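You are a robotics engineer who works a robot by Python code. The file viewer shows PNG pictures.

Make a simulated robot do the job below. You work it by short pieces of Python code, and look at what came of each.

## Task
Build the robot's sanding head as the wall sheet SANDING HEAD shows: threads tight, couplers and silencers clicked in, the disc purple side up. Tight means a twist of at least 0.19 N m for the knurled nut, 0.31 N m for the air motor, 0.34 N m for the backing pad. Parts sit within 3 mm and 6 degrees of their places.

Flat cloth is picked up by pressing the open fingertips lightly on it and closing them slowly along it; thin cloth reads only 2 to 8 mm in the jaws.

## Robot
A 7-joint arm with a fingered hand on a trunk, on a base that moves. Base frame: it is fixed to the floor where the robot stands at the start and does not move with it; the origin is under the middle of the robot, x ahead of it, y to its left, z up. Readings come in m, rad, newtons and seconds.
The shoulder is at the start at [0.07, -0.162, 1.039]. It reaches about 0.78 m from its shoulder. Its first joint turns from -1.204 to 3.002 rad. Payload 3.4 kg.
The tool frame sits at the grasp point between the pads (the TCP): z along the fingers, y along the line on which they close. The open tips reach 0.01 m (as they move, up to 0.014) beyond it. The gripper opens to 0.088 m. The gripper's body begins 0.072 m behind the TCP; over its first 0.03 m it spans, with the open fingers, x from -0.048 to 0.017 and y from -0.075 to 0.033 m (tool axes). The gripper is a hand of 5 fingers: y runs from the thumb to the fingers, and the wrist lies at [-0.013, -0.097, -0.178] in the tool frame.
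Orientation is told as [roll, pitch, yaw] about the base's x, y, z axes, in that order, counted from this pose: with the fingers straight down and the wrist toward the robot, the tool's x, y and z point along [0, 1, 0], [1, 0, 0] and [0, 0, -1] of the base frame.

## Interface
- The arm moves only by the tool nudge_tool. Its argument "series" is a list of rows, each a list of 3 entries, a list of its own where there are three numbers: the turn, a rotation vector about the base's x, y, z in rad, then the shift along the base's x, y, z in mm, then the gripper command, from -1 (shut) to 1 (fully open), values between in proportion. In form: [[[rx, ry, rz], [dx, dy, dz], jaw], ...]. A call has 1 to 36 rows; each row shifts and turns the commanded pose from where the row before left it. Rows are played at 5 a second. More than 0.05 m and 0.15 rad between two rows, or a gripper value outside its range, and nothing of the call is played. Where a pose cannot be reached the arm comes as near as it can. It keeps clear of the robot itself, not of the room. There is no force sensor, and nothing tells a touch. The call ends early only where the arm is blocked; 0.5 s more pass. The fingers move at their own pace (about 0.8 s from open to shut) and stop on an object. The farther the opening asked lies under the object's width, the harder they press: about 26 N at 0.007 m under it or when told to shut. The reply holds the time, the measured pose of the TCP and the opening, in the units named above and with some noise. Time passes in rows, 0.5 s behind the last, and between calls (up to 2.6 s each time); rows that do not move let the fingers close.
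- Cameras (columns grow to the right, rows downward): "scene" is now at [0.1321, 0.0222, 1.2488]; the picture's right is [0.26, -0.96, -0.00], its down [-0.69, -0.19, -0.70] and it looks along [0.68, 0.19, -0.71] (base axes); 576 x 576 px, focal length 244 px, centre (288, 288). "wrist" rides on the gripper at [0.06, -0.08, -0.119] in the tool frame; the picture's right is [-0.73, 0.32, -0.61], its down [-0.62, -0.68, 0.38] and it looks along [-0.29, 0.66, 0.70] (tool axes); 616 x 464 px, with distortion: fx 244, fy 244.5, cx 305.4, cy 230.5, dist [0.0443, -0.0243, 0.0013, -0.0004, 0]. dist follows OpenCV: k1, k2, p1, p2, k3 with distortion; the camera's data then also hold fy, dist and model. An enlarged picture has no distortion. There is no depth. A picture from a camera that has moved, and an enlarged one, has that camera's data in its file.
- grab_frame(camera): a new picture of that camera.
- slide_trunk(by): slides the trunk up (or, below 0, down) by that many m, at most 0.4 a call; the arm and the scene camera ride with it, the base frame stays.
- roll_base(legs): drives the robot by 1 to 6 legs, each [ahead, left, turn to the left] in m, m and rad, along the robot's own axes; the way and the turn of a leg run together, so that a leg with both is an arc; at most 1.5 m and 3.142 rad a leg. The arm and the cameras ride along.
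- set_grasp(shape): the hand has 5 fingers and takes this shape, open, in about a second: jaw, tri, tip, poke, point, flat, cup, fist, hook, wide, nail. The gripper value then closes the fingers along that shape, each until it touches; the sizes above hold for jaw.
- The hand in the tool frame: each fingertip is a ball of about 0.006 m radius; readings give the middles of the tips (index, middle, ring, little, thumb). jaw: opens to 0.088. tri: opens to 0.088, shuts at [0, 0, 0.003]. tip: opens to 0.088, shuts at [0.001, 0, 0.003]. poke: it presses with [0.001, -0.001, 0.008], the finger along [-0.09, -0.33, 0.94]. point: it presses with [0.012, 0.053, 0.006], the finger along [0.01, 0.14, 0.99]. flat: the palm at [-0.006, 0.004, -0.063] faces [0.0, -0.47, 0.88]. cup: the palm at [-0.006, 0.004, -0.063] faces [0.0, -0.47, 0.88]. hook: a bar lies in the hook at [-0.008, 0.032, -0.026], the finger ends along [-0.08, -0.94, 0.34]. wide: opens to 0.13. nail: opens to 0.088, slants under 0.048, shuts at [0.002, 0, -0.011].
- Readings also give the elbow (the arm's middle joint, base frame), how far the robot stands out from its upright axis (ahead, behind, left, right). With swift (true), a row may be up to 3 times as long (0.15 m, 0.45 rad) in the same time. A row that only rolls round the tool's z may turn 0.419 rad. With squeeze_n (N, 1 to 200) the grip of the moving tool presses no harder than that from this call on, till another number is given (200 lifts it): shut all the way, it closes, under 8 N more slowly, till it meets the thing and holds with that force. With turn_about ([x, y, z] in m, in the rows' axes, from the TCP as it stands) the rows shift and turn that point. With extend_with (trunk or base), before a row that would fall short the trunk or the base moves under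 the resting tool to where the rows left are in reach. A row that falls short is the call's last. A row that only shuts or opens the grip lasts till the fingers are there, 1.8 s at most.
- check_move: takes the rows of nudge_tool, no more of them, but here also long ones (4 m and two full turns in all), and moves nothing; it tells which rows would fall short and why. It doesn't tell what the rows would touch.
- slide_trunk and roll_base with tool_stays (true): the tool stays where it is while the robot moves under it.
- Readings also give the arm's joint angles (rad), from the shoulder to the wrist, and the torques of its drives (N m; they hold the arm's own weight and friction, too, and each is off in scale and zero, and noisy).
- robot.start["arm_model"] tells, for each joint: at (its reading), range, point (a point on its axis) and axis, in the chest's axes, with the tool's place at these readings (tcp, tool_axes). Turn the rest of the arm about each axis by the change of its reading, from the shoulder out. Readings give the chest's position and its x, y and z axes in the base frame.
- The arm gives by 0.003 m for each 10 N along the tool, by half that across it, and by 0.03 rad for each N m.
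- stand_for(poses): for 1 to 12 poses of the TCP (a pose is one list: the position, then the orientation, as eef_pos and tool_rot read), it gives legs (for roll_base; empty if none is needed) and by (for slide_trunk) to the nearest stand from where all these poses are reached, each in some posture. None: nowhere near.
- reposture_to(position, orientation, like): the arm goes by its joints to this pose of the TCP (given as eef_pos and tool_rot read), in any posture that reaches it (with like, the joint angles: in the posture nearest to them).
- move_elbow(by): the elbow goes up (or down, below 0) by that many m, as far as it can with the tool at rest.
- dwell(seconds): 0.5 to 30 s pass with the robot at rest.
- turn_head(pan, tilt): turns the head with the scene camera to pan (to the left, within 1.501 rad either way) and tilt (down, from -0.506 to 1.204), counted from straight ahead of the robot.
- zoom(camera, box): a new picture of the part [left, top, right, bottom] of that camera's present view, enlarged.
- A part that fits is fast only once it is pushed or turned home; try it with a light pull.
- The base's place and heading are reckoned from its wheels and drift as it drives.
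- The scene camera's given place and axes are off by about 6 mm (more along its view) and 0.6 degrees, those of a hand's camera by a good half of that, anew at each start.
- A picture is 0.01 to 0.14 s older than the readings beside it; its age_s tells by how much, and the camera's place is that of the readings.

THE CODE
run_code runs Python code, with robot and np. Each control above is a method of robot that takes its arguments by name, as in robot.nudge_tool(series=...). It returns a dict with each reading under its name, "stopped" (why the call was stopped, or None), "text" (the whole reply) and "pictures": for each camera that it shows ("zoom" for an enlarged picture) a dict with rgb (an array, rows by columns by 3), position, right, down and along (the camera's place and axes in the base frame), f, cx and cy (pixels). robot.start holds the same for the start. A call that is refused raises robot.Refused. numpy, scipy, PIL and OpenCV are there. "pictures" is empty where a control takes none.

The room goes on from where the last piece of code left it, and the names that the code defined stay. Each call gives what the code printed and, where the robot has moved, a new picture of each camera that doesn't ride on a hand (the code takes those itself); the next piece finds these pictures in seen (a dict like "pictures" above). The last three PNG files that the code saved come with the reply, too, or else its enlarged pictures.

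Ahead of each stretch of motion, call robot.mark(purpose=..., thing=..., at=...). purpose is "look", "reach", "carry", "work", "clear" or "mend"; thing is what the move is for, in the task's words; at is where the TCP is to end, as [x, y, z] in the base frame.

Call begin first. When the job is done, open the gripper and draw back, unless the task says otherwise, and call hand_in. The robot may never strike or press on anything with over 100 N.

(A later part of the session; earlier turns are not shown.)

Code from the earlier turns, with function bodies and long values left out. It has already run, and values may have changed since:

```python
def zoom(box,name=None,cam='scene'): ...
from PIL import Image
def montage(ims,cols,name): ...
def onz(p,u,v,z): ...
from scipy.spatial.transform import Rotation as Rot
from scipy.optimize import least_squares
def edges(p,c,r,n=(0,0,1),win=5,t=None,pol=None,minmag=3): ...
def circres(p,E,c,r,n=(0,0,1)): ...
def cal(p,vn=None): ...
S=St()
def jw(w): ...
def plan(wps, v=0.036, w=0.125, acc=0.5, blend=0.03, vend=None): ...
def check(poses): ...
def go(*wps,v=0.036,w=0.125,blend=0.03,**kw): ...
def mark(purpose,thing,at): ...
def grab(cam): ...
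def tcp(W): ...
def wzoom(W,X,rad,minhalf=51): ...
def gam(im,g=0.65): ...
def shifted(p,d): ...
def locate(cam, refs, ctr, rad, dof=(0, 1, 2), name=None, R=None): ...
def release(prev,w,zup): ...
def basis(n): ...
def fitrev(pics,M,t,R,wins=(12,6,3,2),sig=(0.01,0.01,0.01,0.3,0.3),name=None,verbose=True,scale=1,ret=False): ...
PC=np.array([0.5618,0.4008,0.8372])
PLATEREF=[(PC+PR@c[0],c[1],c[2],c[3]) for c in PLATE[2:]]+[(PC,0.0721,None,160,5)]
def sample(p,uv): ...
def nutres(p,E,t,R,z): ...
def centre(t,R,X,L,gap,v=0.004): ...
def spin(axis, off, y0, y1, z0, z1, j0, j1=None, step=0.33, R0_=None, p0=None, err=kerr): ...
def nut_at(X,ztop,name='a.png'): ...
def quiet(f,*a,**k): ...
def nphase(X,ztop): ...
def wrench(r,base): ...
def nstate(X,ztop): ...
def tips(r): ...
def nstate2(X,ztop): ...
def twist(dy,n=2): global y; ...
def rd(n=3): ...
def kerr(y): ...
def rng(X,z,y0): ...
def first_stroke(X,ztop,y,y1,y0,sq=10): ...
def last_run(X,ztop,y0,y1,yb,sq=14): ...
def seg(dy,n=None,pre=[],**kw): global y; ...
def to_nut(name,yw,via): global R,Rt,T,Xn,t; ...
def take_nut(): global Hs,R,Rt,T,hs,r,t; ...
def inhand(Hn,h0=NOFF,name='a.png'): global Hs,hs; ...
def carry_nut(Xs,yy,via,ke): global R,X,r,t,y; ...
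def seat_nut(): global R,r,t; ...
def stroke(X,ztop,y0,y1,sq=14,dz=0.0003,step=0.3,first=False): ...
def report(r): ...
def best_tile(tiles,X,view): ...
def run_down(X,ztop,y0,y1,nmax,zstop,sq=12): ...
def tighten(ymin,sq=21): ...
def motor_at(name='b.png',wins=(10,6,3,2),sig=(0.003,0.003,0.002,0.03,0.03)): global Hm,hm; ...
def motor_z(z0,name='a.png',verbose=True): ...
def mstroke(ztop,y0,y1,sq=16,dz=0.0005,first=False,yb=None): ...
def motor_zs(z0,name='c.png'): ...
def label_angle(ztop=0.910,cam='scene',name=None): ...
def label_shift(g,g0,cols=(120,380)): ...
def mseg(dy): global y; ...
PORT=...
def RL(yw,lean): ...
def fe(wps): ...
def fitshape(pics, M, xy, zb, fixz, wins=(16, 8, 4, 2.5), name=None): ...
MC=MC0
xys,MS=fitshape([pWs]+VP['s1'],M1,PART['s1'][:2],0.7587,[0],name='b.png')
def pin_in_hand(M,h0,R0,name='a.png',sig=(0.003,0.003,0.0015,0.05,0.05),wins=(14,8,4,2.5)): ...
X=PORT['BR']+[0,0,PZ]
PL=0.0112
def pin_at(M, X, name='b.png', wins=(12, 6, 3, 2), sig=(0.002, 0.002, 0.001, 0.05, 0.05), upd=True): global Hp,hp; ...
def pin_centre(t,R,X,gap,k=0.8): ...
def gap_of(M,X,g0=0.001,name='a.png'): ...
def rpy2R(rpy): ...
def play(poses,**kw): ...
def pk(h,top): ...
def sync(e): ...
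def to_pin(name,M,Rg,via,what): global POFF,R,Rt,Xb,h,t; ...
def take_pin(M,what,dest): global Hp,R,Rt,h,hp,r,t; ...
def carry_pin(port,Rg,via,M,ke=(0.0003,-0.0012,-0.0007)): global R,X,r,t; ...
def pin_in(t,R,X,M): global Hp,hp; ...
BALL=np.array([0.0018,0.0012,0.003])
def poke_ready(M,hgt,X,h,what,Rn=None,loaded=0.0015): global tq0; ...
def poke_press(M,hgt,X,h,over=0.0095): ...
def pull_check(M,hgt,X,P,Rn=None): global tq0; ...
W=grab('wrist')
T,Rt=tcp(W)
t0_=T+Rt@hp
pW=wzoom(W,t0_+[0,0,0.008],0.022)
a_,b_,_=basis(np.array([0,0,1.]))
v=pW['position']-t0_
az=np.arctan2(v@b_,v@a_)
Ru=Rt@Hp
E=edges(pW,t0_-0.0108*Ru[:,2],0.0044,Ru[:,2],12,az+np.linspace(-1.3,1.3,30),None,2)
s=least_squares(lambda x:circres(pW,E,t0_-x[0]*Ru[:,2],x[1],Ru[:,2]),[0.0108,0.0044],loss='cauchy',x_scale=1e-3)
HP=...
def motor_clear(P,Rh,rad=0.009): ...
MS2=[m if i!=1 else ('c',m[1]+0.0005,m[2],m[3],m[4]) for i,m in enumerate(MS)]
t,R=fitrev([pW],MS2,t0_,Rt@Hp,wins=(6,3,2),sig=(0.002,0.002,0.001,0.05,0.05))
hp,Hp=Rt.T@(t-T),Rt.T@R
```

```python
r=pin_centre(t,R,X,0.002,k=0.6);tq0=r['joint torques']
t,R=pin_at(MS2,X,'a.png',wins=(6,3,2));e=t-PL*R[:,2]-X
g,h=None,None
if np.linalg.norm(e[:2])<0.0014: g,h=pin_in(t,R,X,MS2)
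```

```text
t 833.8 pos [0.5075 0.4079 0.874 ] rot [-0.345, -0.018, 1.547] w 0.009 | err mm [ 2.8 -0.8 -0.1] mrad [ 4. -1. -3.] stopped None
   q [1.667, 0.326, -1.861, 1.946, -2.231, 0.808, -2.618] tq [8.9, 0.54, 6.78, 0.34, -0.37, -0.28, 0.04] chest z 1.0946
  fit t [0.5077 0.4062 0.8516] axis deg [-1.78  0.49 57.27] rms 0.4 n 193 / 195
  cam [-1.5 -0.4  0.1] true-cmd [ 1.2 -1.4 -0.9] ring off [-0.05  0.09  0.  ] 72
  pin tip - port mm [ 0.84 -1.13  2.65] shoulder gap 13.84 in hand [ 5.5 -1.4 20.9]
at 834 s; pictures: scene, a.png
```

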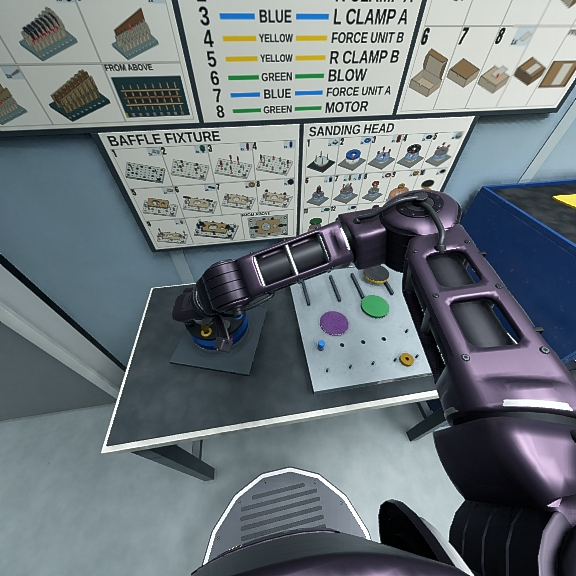

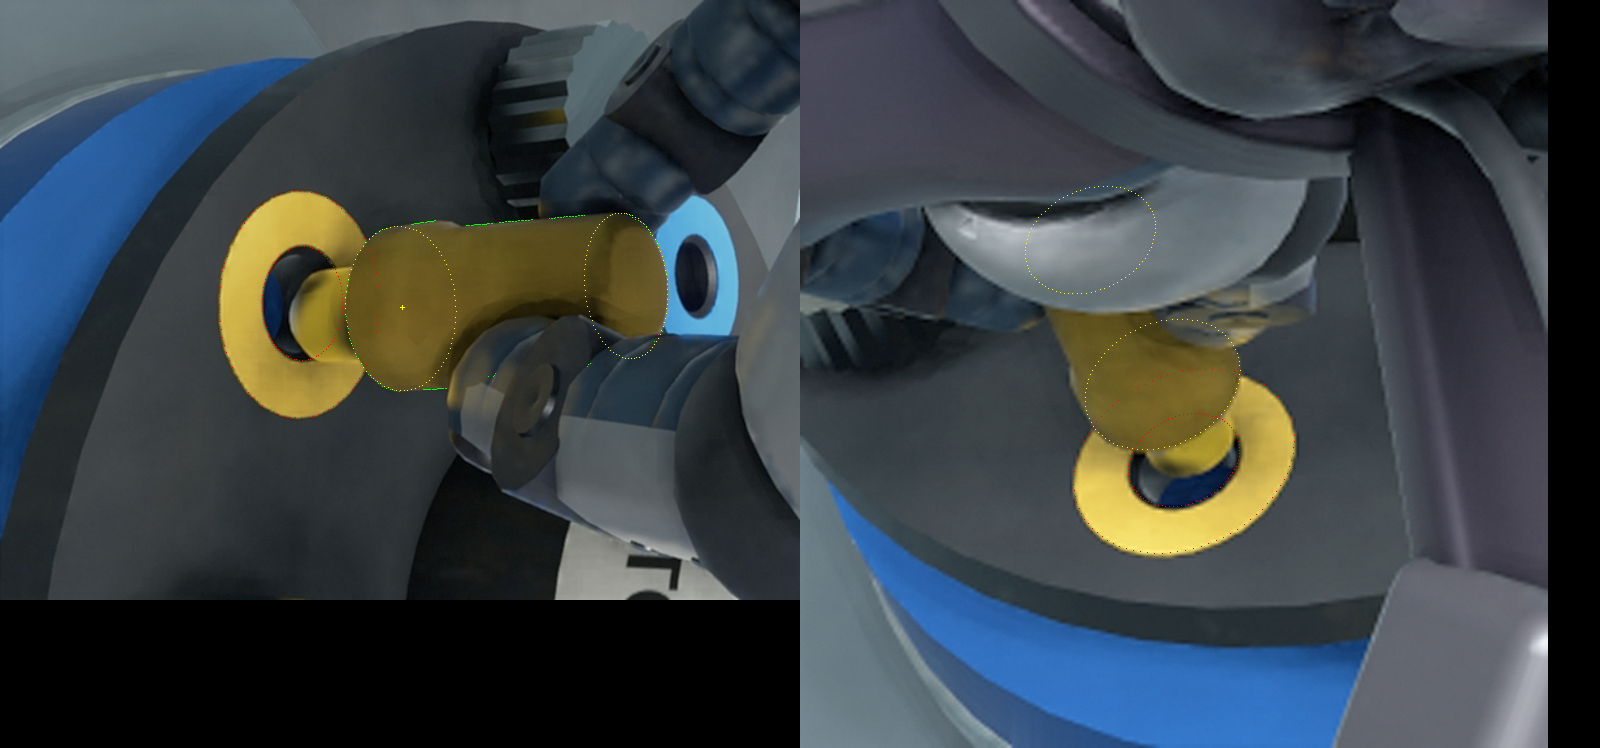

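```python
g,h=pin_in(t,R,X,MS2)
```

```text
fit t [0.5069 0.4077 0.8432] axis deg [-1.41 -0.5  57.28] rms 0.41 n 186 / 188
  cam [-1.4 -0.7  1.1] true-cmd [ 1.8 -1.  -0.8] ring off [-0.13  0.09  0.  ] 70
  pin tip - port mm [-0.05  0.49 -5.75] shoulder gap 5.44 in hand [ 6.5 -1.3 21.3]
  gap mm 0.93 xy [-0.    0.57] tilt [-0.  0.] in hand [ 6.  -1.  21.5] true-cmd [ 1.6 -1.1  0.4] [[2.2, 8.6, 3.2], [1.6, -9.6, 1.8]] (array([0.3, 0.6, 2.8]), np.float64(0.08))
at 836 s; pictures: scene, b.png, c.png
```

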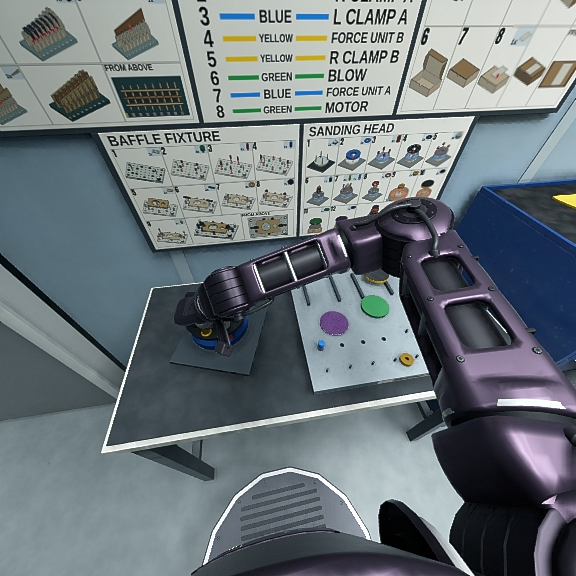

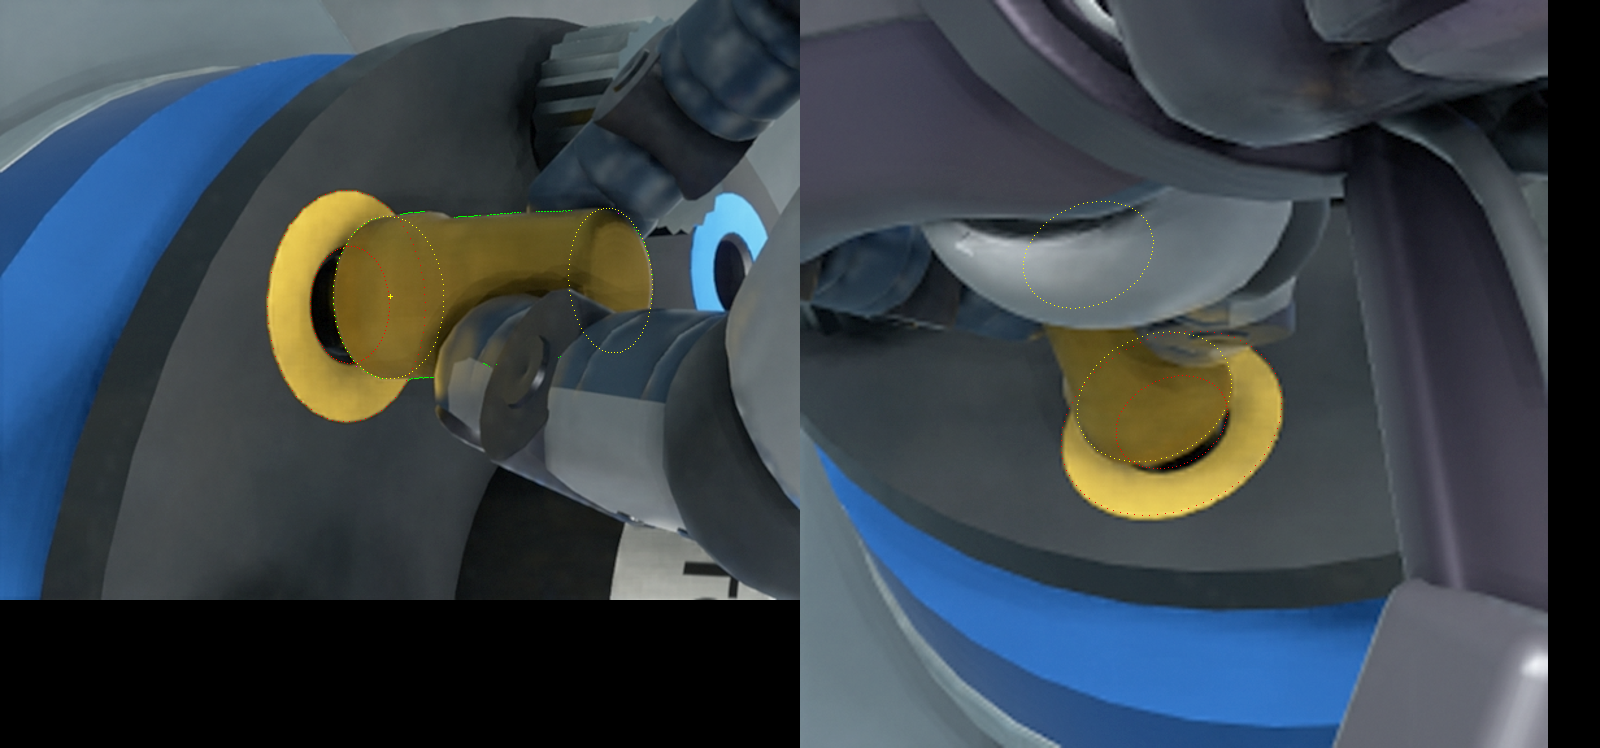

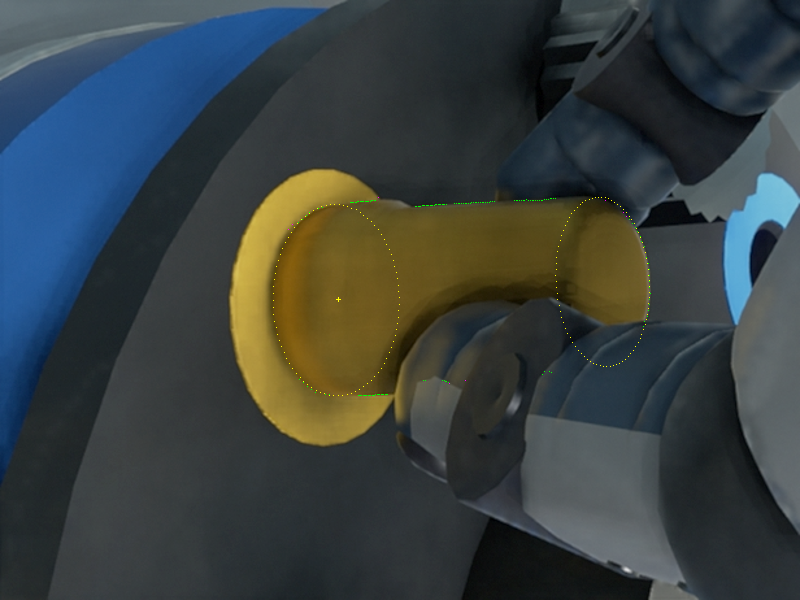

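```python
def poke_press(M,hgt,X,h,over=0.0095,side=0.0):
    top=S.p+S.R@h+[0,0,hgt];xdir=S.R[:,0].copy();xdir[2]=0;ydir=S.R[:,1].copy();ydir[2]=0
    P=top+[0,0,0.0058]-S.R@BALL+0.5*side*xdir
    print('press from',np.round((S.p-P)*1000,1))
    r=go((P+[0,0,0.003],),(P-[0,0,0.003],),(P-[0,0,over]-0.0012*ydir-side*xdir,),v=0.003,blend=0.001,squeeze_n=200,quiet=True)
    g,h2=gap_of(M,X,0.0,'b.png');return P-0.5*side*xdir
h=poke_ready(MS2,0.0277,X,h,'silencer',loaded=0.0012)
P=poke_press(MS2,0.0277,X,h,over=0.008,side=0.0015)
```

```text
[[1.2, 2.9, 4.0], [-9.2, -2.7, -36.4], [-21.0, -6.0, -41.0], [-31.1, -7.5, -48.0], [9.3, 0.2, -32.1]]
  gap mm 1.02 xy [-0.43 -0.  ] tilt [ 0. -0.] in hand [14.3  0.  40.4] true-cmd [ 0.4 -1.1 -1.4] [[1.2, 2.9, 4.0], [9.3, 0.2, -32.1]] (array([0., 0., 0.]), np.float64(0.0))
press from [-0.1  0.6  6. ]
  gap mm 0.12 xy [ 0. -0.] tilt [ 0. -0.] in hand [12.4  0.4 33.2] true-cmd [-0.2  0.2  4.1] [[2.3, -1.8, 1.9], [4.8, -3.5, -34.4]] (array([ 3.4, -4.5,  7.8]), np.float64(-0.17))
at 844 s; pictures: scene, a.png, b.png
```

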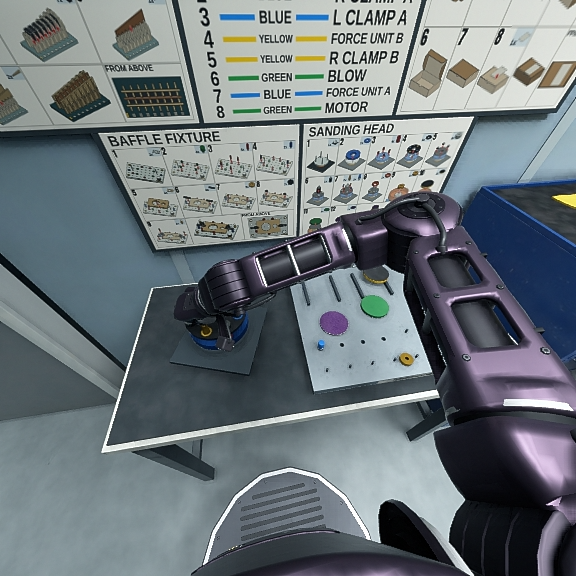

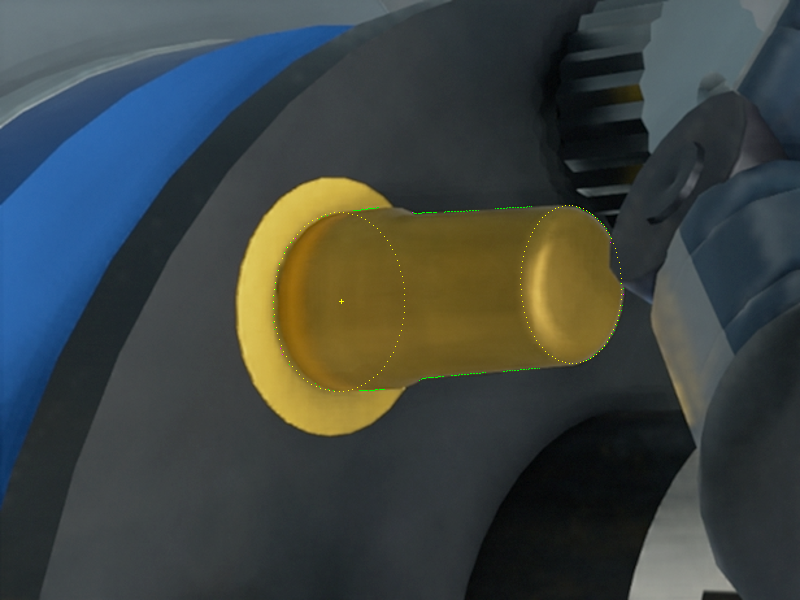

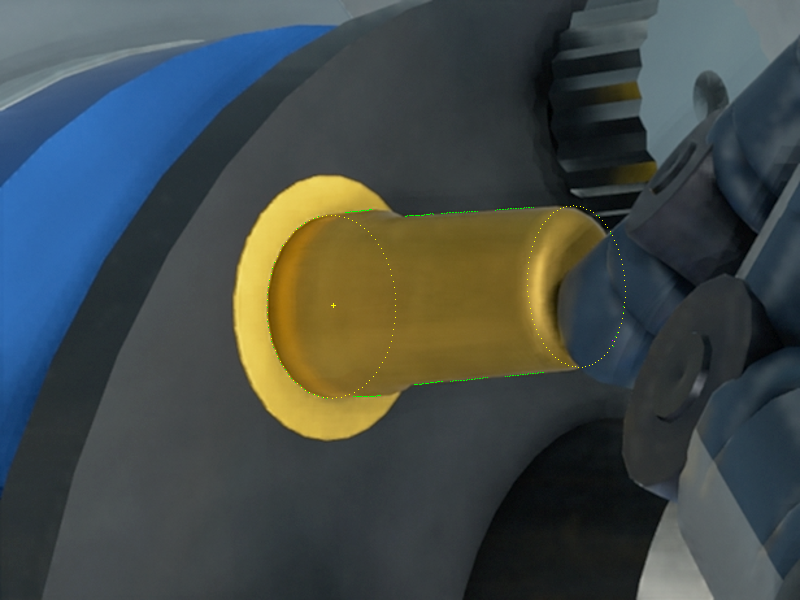

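```python
r=go((S.p-[0,0,0.004],),v=0.003,quiet=True);g,h=gap_of(MS2,X,0.0,'b.png')
print('lifted',pull_check(MS2,0.0277,X,P))
```

```text
gap mm 0.11 xy [-0.01  0.03] tilt [-0.  0.] in hand [12.4  0.5 33. ] true-cmd [-0.3  0.1  8. ] [[1.8, 0.0, 1.5], [4.8, -3.5, -34.4]] (array([ 6.6, -2.2, 15.2]), np.float64(0.05))
  gap mm -0.43 xy [-0.01  0.01] tilt [-0. -0.] in hand [13.3 -1.6 41. ] true-cmd [ 1.  -1.6 -1.7] [[0.5, 45.8, 3.1], [-0.7, -47.7, 1.4]] (array([0., 0., 0.]), np.float64(0.0))
  gap mm -0.6 xy [0.55 0.48] tilt [-0.  0.] in hand [ 4.7 -1.2 22.2] true-cmd [ 0.  -1.5 -1.2] [[0.0, 10.0, 4.0], [0.6, -13.3, 3.0]] (array([-0.2, -0.1,  0.5]), np.float64(-0.03))
  gap mm -0.55 xy [0.51 0.45] tilt [-0.  0.] in hand [ 5.  -1.4 22.8] true-cmd [ 0.1 -1.4 -2.5] [[0.0, 10.0, 4.0], [0.6, -13.3, 3.0]] (array([-0.8, -1.3, -3.9]), np.float64(-0.09))
lifted 4.497859972985019e-05
at 852 s; pictures: scene, b.png, c.png
```

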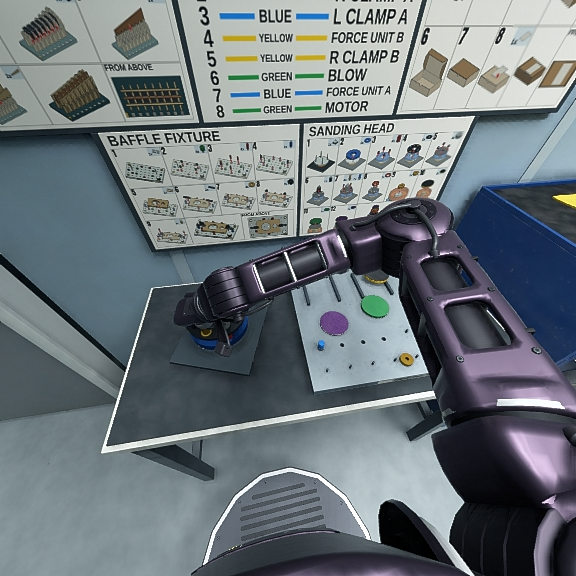

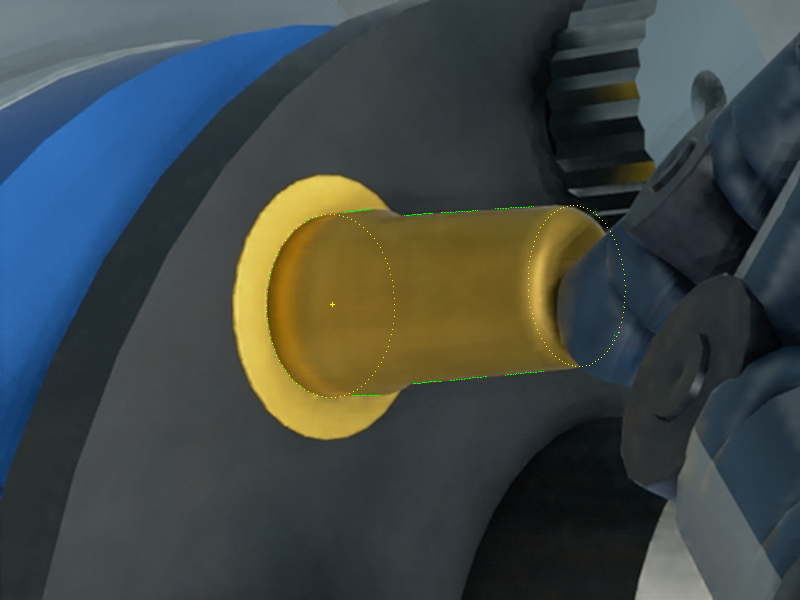

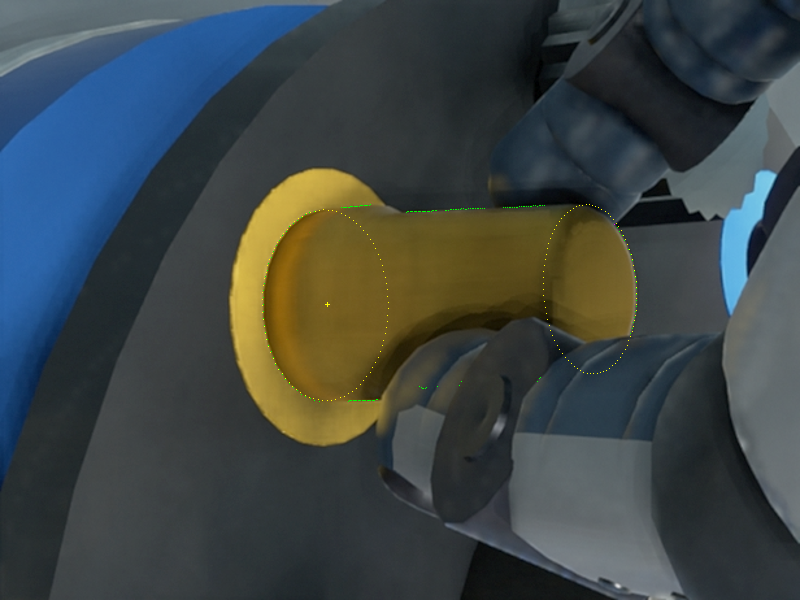

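```python
release('silencer',0.028,0.90);BLUE=True
ok=to_pin('c1',MC,RL(0.7,20),[(S.p+[-0.008,-0.002,0.034],),([0.495,0.29,0.895],RL(1.15,20))],'coupler')
```

```text
None
t 855.6 pos [0.5232 0.1478 0.7956] rot [-0.344, -0.008, 0.697] w 0.0295 | err mm [ 1.5 -0.8 -0.9] mrad [ 9. -3. -3.] stopped None
   q [1.492, 0.929, -2.075, 2.365, -2.798, 1.26, -1.927] tq [6.45, -0.54, 4.99, 2.11, -0.58, 0.02, -0.1] chest z 1.0982
  fit t [0.5219 0.1469 0.759 ] axis deg [-1.69  0.17 57.27] rms 0.51 n 148 / 153
in hand [11.6 -2.4 33.9] [[-0.3, 20.8, 2.8], [-0.6, -21.9, 2.8]]
at 856 s; pictures: scene, a.png
```

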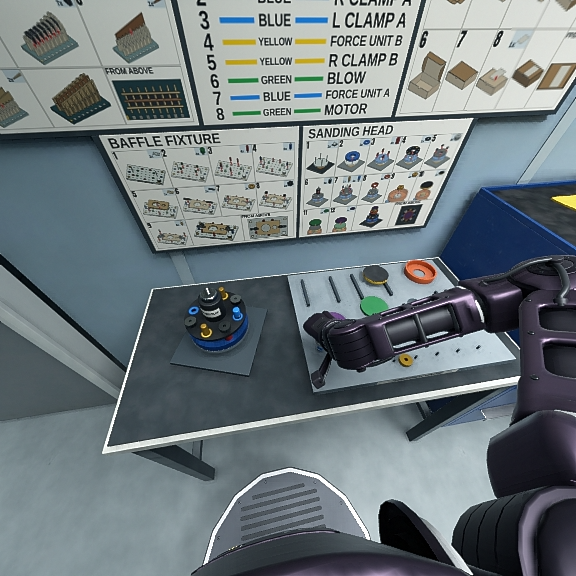

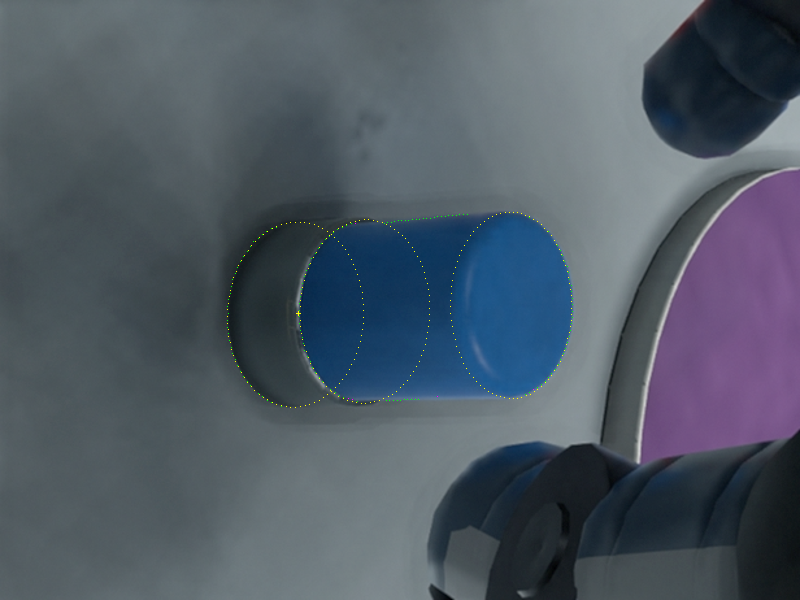

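```python
W=grab('wrist');T,Rt=tcp(W);pW=wzoom(W,t+[0,0,0.012],0.02)
xy2,MC2=fitshape([pW],MC,t[:2],0.7587,[0],wins=(6,4,2.5))
t,R,h,Rt=pin_in_hand(MC2,h,np.eye(3),sig=(0.003,0.003,0.0006,0.02,0.02),wins=(8,4,2.5))
take_pin(MC2,'coupler',PORT['BL']+[0,0,0.021])
```

```text
rms 0.53 [array([0.522 , 0.1468])]
[['c', 0.0, 0.00795, None, 'near'], ['c', 0.02528, 0.0071, None, 'far'], ['s', 0.022, 0.012, 0.00736, None], ['c', 0.00807, 0.00747, None, 'near']]
  fit t [0.522  0.1468 0.7587] axis deg [-0.03  0.07 57.3 ] rms 0.49 n 165 / 165
in hand [11.6 -2.4 34.2] [[-0.3, 20.8, 2.8], [-0.6, -21.9, 2.8]]
  fit t [0.5213 0.1464 0.7595] axis deg [-0.03  0.03 57.3 ] rms 0.5 n 163 / 164
in hand [ 5.3 -1.5 19. ] [[-0.4, 18.9, 2.3], [-0.3, -18.6, 2.6]]
  fit t [0.5194 0.1469 0.7607] axis deg [ 4.08  0.52 57.15] rms 0.62 n 111 / 120
in hand [ 6.3 -2.6 17.4] [[0.3, 10.3, 2.8], [0.1, -11.9, 2.6]]
t 860.2 pos [0.5223 0.1486 0.7996] rot [-0.345, -0.004, 0.696] w 0.0125 | err mm [ 2.1  0.2 -3. ] mrad [ 6. -0. -4.] stopped None
   q [1.499, 0.937, -2.065, 2.382, -2.786, 1.272, -1.936] tq [6.56, 0.87, 5.01, 2.33, -0.63, 0.08, 0.01] chest z 1.0982
  fit t [0.5195 0.1463 0.7827] axis deg [-3.23  1.43 57.19] rms 0.56 n 114 / 124
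in hand [ 5.6 -2.1 16.8] [[0.3, 10.3, 2.8], [0.1, -11.9, 2.6]]
at 860 s; pictures: scene, a.png, b.png, c.png
```

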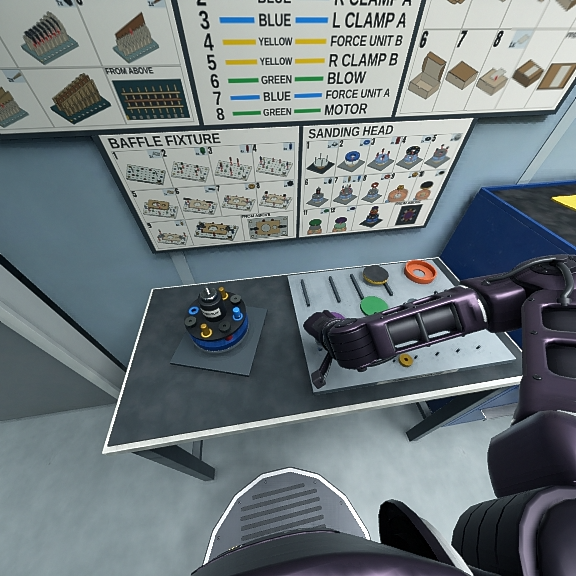

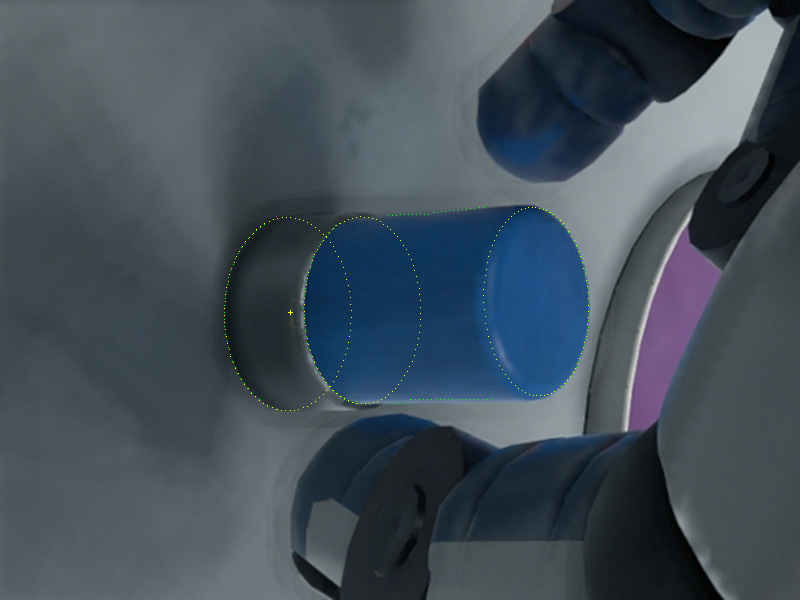

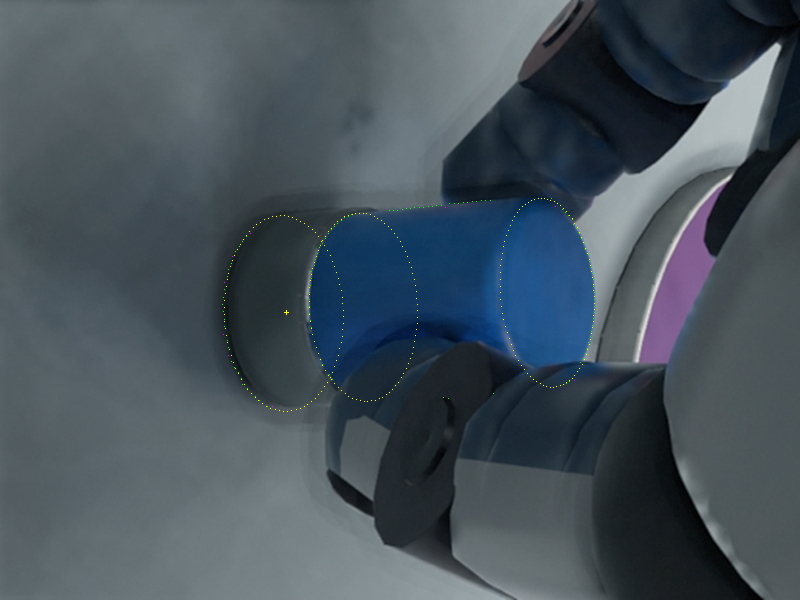

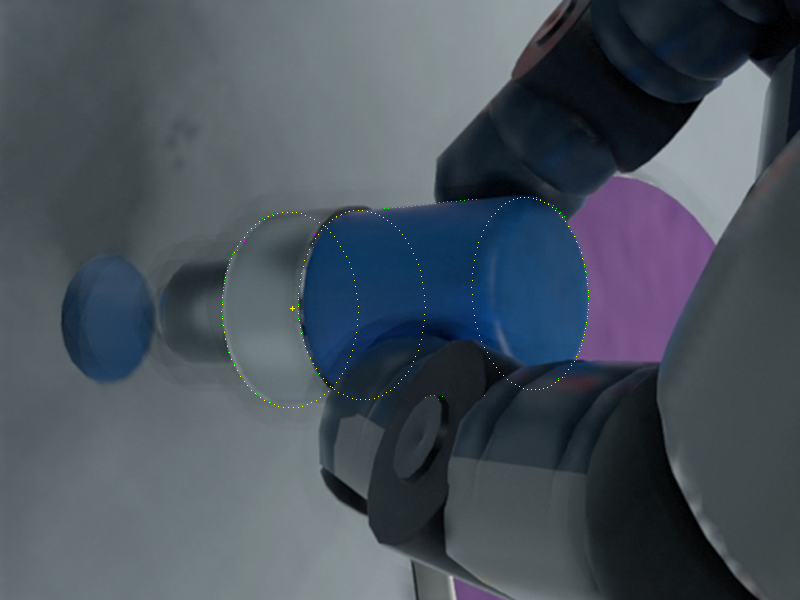

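```python
W=grab('wrist');T,Rt=tcp(W);t0_=T+Rt@np.array([0.0053,-0.0015,0.019]);pW=wzoom(W,t0_+[0,0,0.008],0.022)
v=pW['position']-t0_;ac=np.cross([0,0,1],v);ac/=np.linalg.norm(ac);n=R[:,2];n=np.array([0,0,1.])+(n@ac)*ac;n/=np.linalg.norm(n)
Rq=Rot.from_rotvec(np.cross([0,0,1],n)).as_matrix()
t,R=fitrev([pW],MC2,t0_,Rq,wins=(8,4,2.5),sig=(0.0004,0.0004,0.0001,0.0005,0.0005),name='a.png',scale=1.3);hp,Hp=Rt.T@(t-T),Rt.T@R;print(np.round(hp*1000,1))
_pin_at=pin_at
def pin_at(M,X,name='b.png',wins=(8,4,2.5),sig=(0.0002,0.0002,0.0002,0.0015,0.0015),upd=True): return _pin_at(M,X,name,wins,sig,upd)
sync([0.0015,-0.0005,-0.0016])
def via(p0,Ph,Rh): return [(p0+[0,0.03,0.07],),([0.54,0.33,0.972],RL(0.5,20)),([0.562,0.44,0.975],RL(0.3,20)),(Ph+[0.001,0.014,0.055],Rh),(Ph+[0,0.003,0.018],)]
Rh=RL(0.25,20);Ph=PORT['BL']+[0,0,0.038];rows=plan(via(S.p.copy(),Ph,Rh)+[(Ph,)],v=0.028,blend=0.02)
for p_,R_,j in rows[6:]:
    b=p_+R_@hp-[0,0,PL];print(np.round(p_,3),'pin r,z',round(np.linalg.norm(b[:2]-PC[:2])*1000),round(b[2],3),'hand clear',motor_clear(p_,R_).min())
print(check(rows))
```

```text
fit t [0.5202 0.1463 0.7816] axis deg [ 0.15  0.74 57.29] rms 0.44 n 108 / 115
[ 5.5 -1.6 18. ]
[0.531 0.254 0.922] pin r,z 152 0.891 hand clear 117.0
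[0.533 0.277 0.937] pin r,z 129 0.907 hand clear 106.0
[0.536 0.3   0.952] pin r,z 106 0.922 hand clear 95.0
[0.539 0.323 0.967] pin r,z 83 0.937 hand clear 87.0
[0.544 0.349 0.973] pin r,z 57 0.943 hand clear 77.0
[0.549 0.376 0.973] pin r,z 29 0.943 hand clear 70.0
[0.555 0.404 0.974] pin r,z 8 0.944 hand clear 70.0
[0.56  0.431 0.974] pin r,z 28 0.944 hand clear 77.0
[0.564 0.45  0.96 ] pin r,z 48 0.93 hand clear 75.0
[0.568 0.464 0.937] pin r,z 62 0.907 hand clear 67.0
[0.569 0.464 0.912] pin r,z 62 0.882 hand clear 52.0
[0.568 0.459 0.892] pin r,z 57 0.861 hand clear 37.0
[0.568 0.456 0.879] pin r,z 54 0.849 hand clear 28.0
[0.568 0.455 0.875] pin r,z 53 0.845 hand clear 25.0
None
at 860 s; pictures: scene, a.png
```

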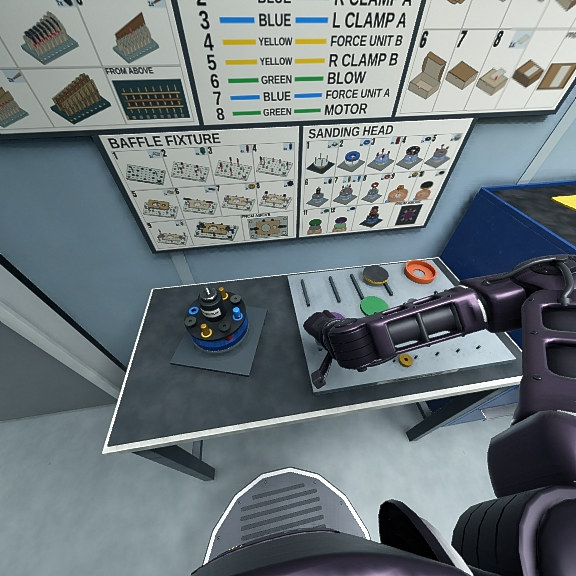

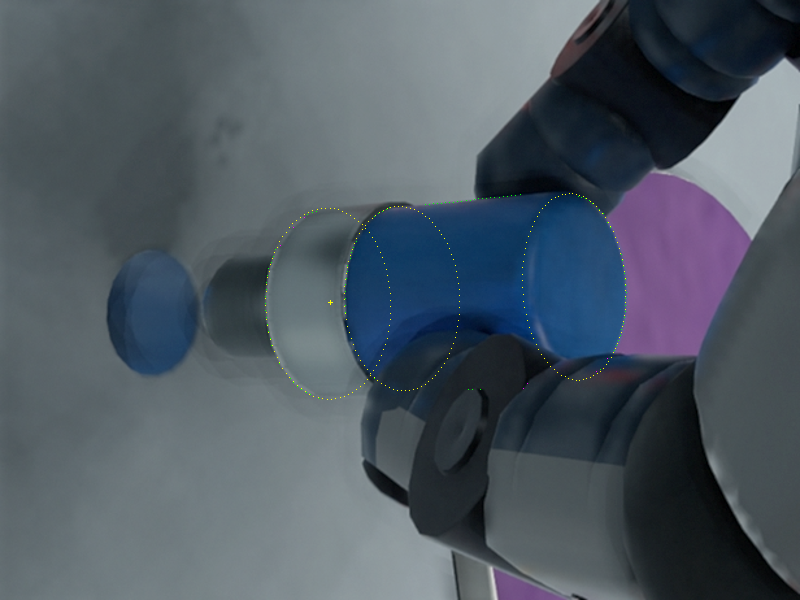

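```python
carry_pin('BL',RL(0.25,20),via,MC2)
```

```text
None
t 865.0 pos [0.5688 0.4569 0.8744] rot [-0.337, -0.019, 0.251] w 0.0002 | err mm [-0.2 -0.8 -1.1] mrad [ 1. -2.  1.] stopped None
   q [1.745, -0.265, -2.019, 1.22, -1.95, 1.407, -1.684] tq [9.94, 1.68, 4.69, -1.79, -0.52, 0.2, -0.03] chest z 1.0956
0.0002
  fit t [0.5683 0.4563 0.8546] axis deg [-0.12 -0.03 57.3 ] rms 0.63 n 13 / 14
  cam [0.3 0.3 1. ] true-cmd [ 0.1 -0.4 -2.1] ring off [ 0.22 -0.12  0.  ] 90
  pin tip - port mm [0.04 0.88 5.62] shoulder gap 16.82 in hand [ 5.4 -1.4 18. ]
at 865 s; pictures: scene, b.png
```

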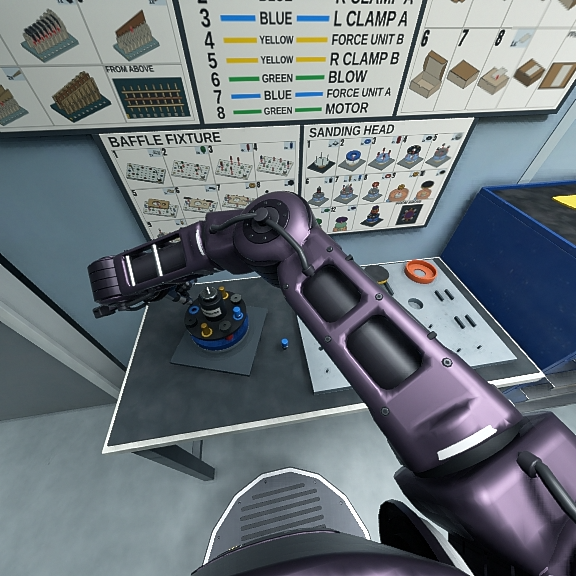

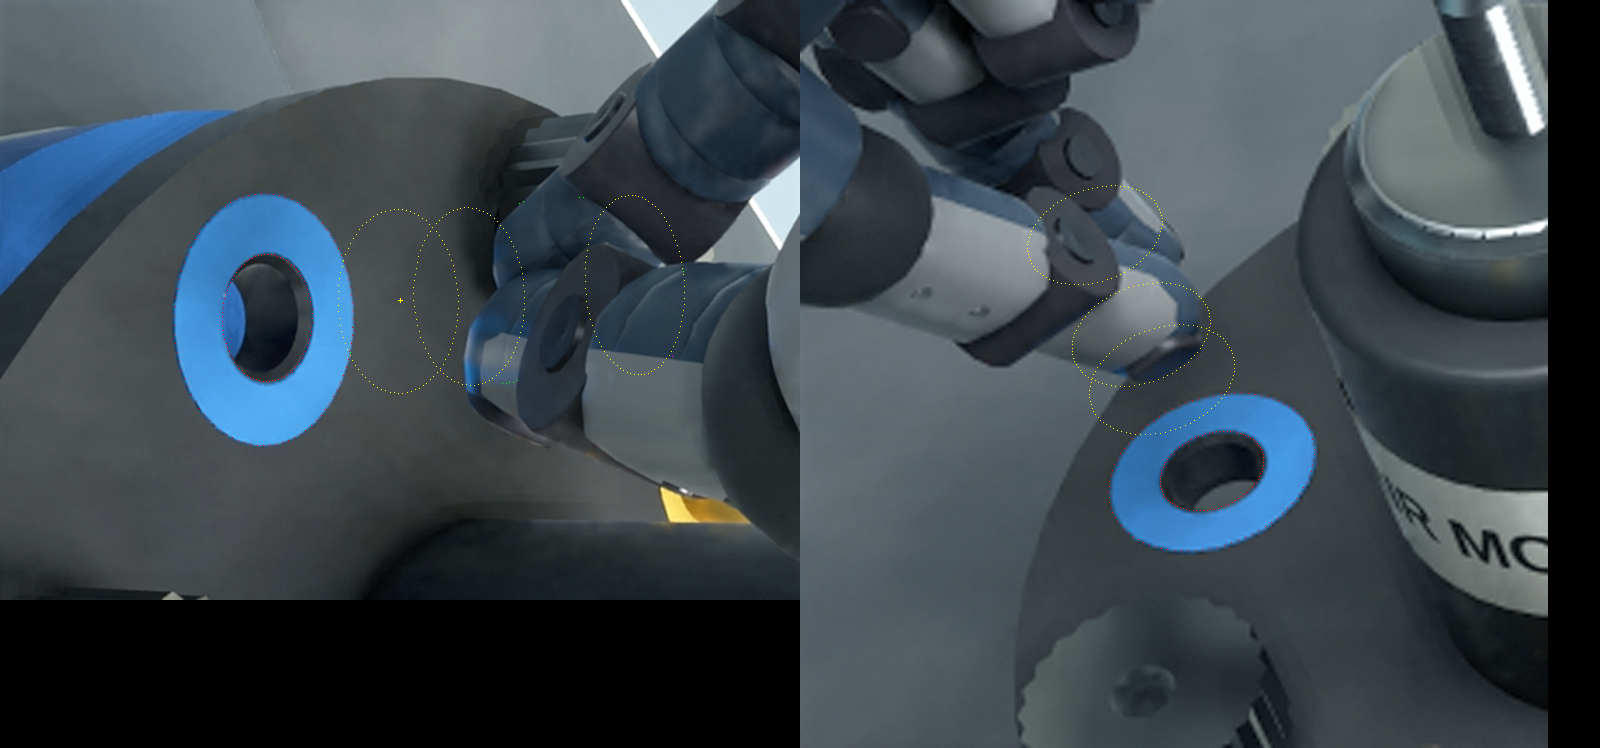

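```python
SF=grab('scene');z1=zoom([272,331,296,355]);z2=zoom([240,300,330,390])
montage([gam(Image.fromarray(z['rgb']),0.7) for z in (z1,z2)],2,'a.png')
r=robot.dwell(seconds=1.0);z3=zoom([272,331,296,355]);gam(Image.fromarray(z3['rgb']),0.7).save('b.png')
```

```text
at 866 s; pictures: scene, a.png, b.png
```

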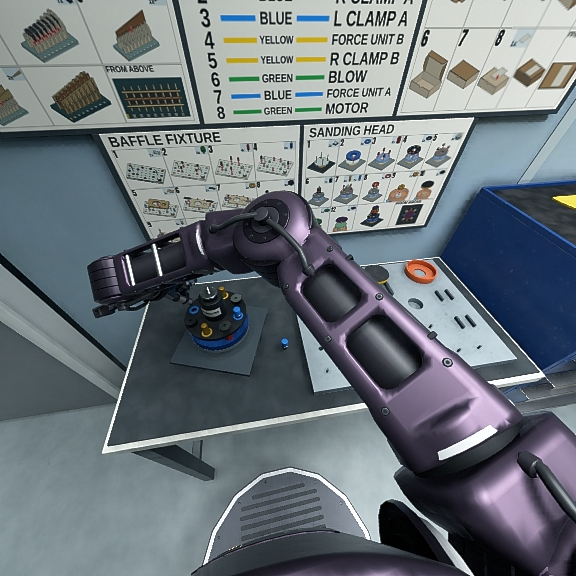

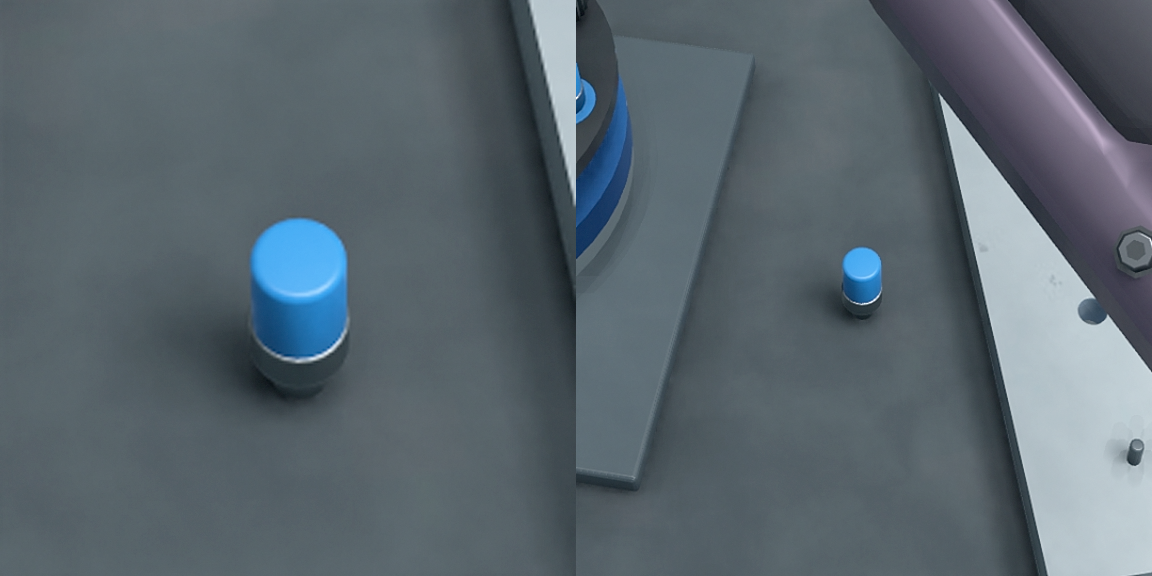

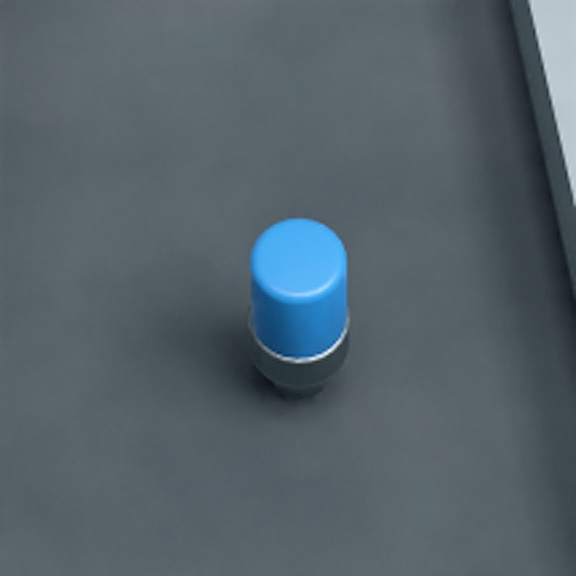

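```python
SF,dS=locate('scene',PLATEREF,PC,0.075,dof=(0,1));pS=shifted(cal(zoom([272,331,296,355])),dS)
top=np.ravel(onz(pS,299,260,0.773));print(top)
t,R=fitrev([pS],MC,np.r_[top[:2],0.7472],np.eye(3),wins=(8,4,2.5),sig=(0.004,0.004,0.0001,0.001,0.001),name='b.png',scale=1.2)
Xb=t.copy()
for yw in (0.5,0.7):
    Rg=RL(yw,20);G=Xb+[0,0,0.026-0.009]-Rg@np.array([-0.0005,-0.001,0.003]);E0=np.array([0.001,-0.0008,-0.001])
    wps=[(S.p+[0,0.008,0.04],None,jw(0.01)),([0.562,0.445,0.952],RL(0.3,20)),([0.545,0.35,0.952],RL(0.45,20),jw(0.032)),(G-E0+[0,0.005,0.10],Rg),(G-E0+[0,0,0.022],)]
    c=check(plan(wps+[(G-E0,)],v=0.04,blend=0.02));print(yw,c)
    if c is None:break
rows=plan(wps,v=0.04,blend=0.02);print([(round(np.linalg.norm(p_[:2]-PC[:2])*1000),round(p_[2],3),motor_clear(p_,R_).min()) for p_,R_,j in rows])
```

```text
[0.5296 0.2354 0.773 ]
  fit t [0.5299 0.2357 0.7472] axis deg [ 0.01 -0.58 57.29] rms 0.47 n 123 / 136
0.5 None
[(59, np.float64(0.885), np.float64(33.0)), (62, np.float64(0.912), np.float64(50.0)), (47, np.float64(0.944), np.float64(61.0)), (15, np.float64(0.952), np.float64(51.0)), (27, np.float64(0.952), np.float64(49.0)), (62, np.float64(0.944), np.float64(58.0)), (93, np.float64(0.921), np.float64(69.0)), (123, np.float64(0.897), np.float64(83.0)), (152, np.float64(0.873), np.float64(106.0)), (163, np.float64(0.84), np.float64(116.0)), (164, np.float64(0.812), np.float64(118.0)), (165, np.float64(0.795), np.float64(119.0)), (166, np.float64(0.79), np.float64(119.0))]
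at 866 s; pictures: scene, b.png
```

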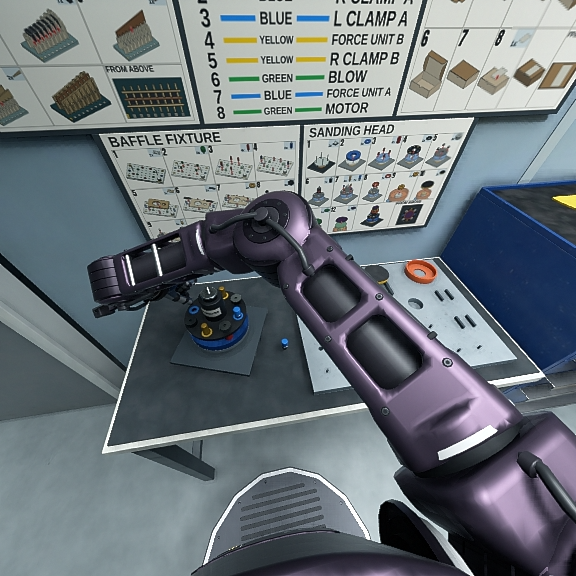

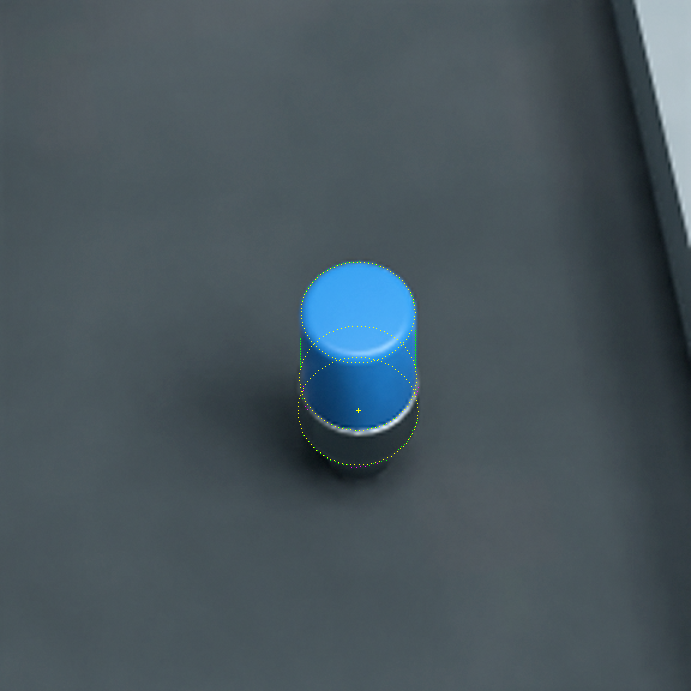

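```python
mark('mend','coupler',G)
r=play(rows);POFF=Rg.T@(Xb-G)
t,R,h,Rt=pin_in_hand(MC2,POFF+Rg.T@[0,0,-0.022],np.eye(3),sig=(0.003,0.003,0.0003,0.0005,0.0005),wins=(30,16,8,4,2.5))
print(np.round((t-Xb)*1000,1),np.round(POFF*1000,1))
```

```text
t 869.5 pos [0.5284 0.236  0.789 ] rot [-0.345, -0.001, 0.496] w 0.032 | err mm [-0.7 -2.3 -0.9] mrad [ 4.  1. -4.] stopped None
   q [1.801, 0.29, -2.414, 2.159, -2.51, 1.267, -1.281] tq [8.63, -0.58, 3.83, 0.28, -0.42, 0.37, 0.0] chest z 1.0976
  fit t [0.5294 0.2359 0.7498] axis deg [-0.  -0.  57.3] rms 0.48 n 164 / 164
in hand [13.1 -0.8 36.5] [[-0.2, 21.8, 2.4], [0.0, -22.8, 2.0]]
[-0.6  0.1  2.6] [ 5.3 -1.  19. ]
at 870 s; pictures: scene, a.png
```

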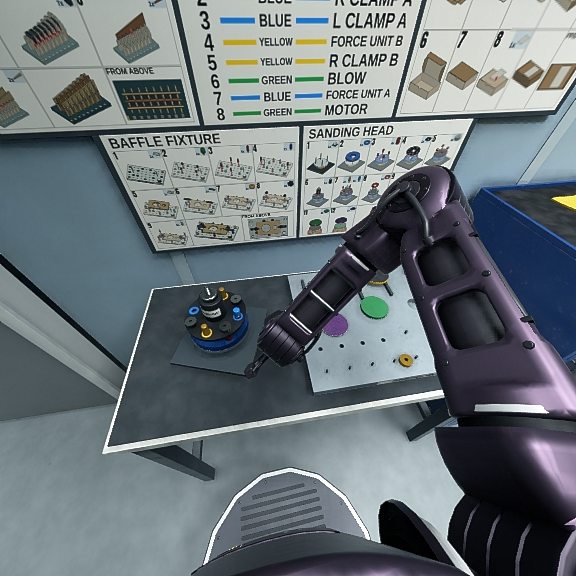

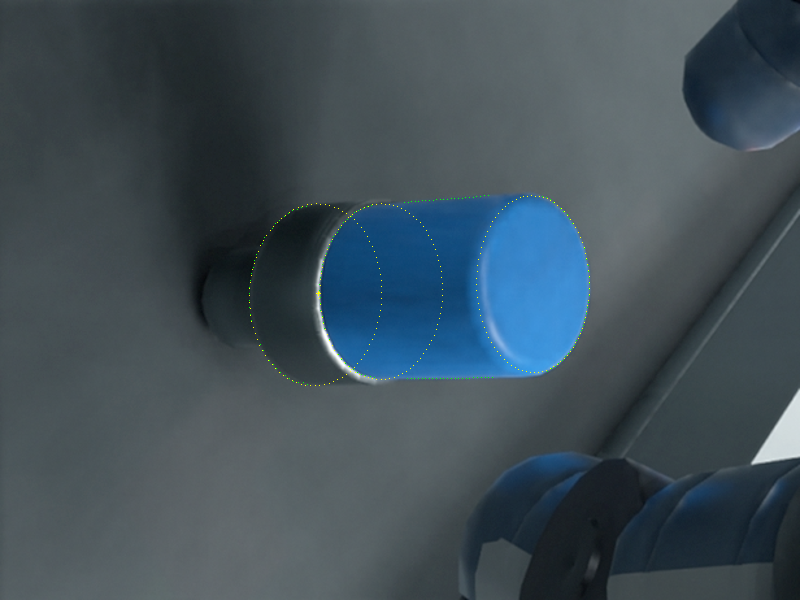

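```python
t1_=t.copy()
P=S.p+Rt@(h-POFF);go((P+[0,0,0.011],),(P,None,jw(0.026)),v=0.005,blend=0.002,quiet=True)
t,R,h,Rt=pin_in_hand(MC2,POFF,np.eye(3),sig=(0.003,0.003,0.0005,0.0005,0.0005));print(np.round((t-t1_)*1000,1),np.round((h-POFF)*1000,1))
print('axis at pinch height, tool frame',np.round((h+Rt.T@[0,0,0.017])*1000,1))
```

```text
fit t [0.5288 0.2364 0.7502] axis deg [-0.01 -0.   57.3 ] rms 0.47 n 165 / 166
in hand [ 4.8 -1.4 19.7] [[-0.1, 18.3, 2.7], [-0.2, -19.7, 3.4]]
[-0.5  0.5  0.4] [-0.5 -0.4  0.8]
axis at pinch height, tool frame [-0.9 -1.4  3.7]
at 872 s; pictures: scene, a.png
```

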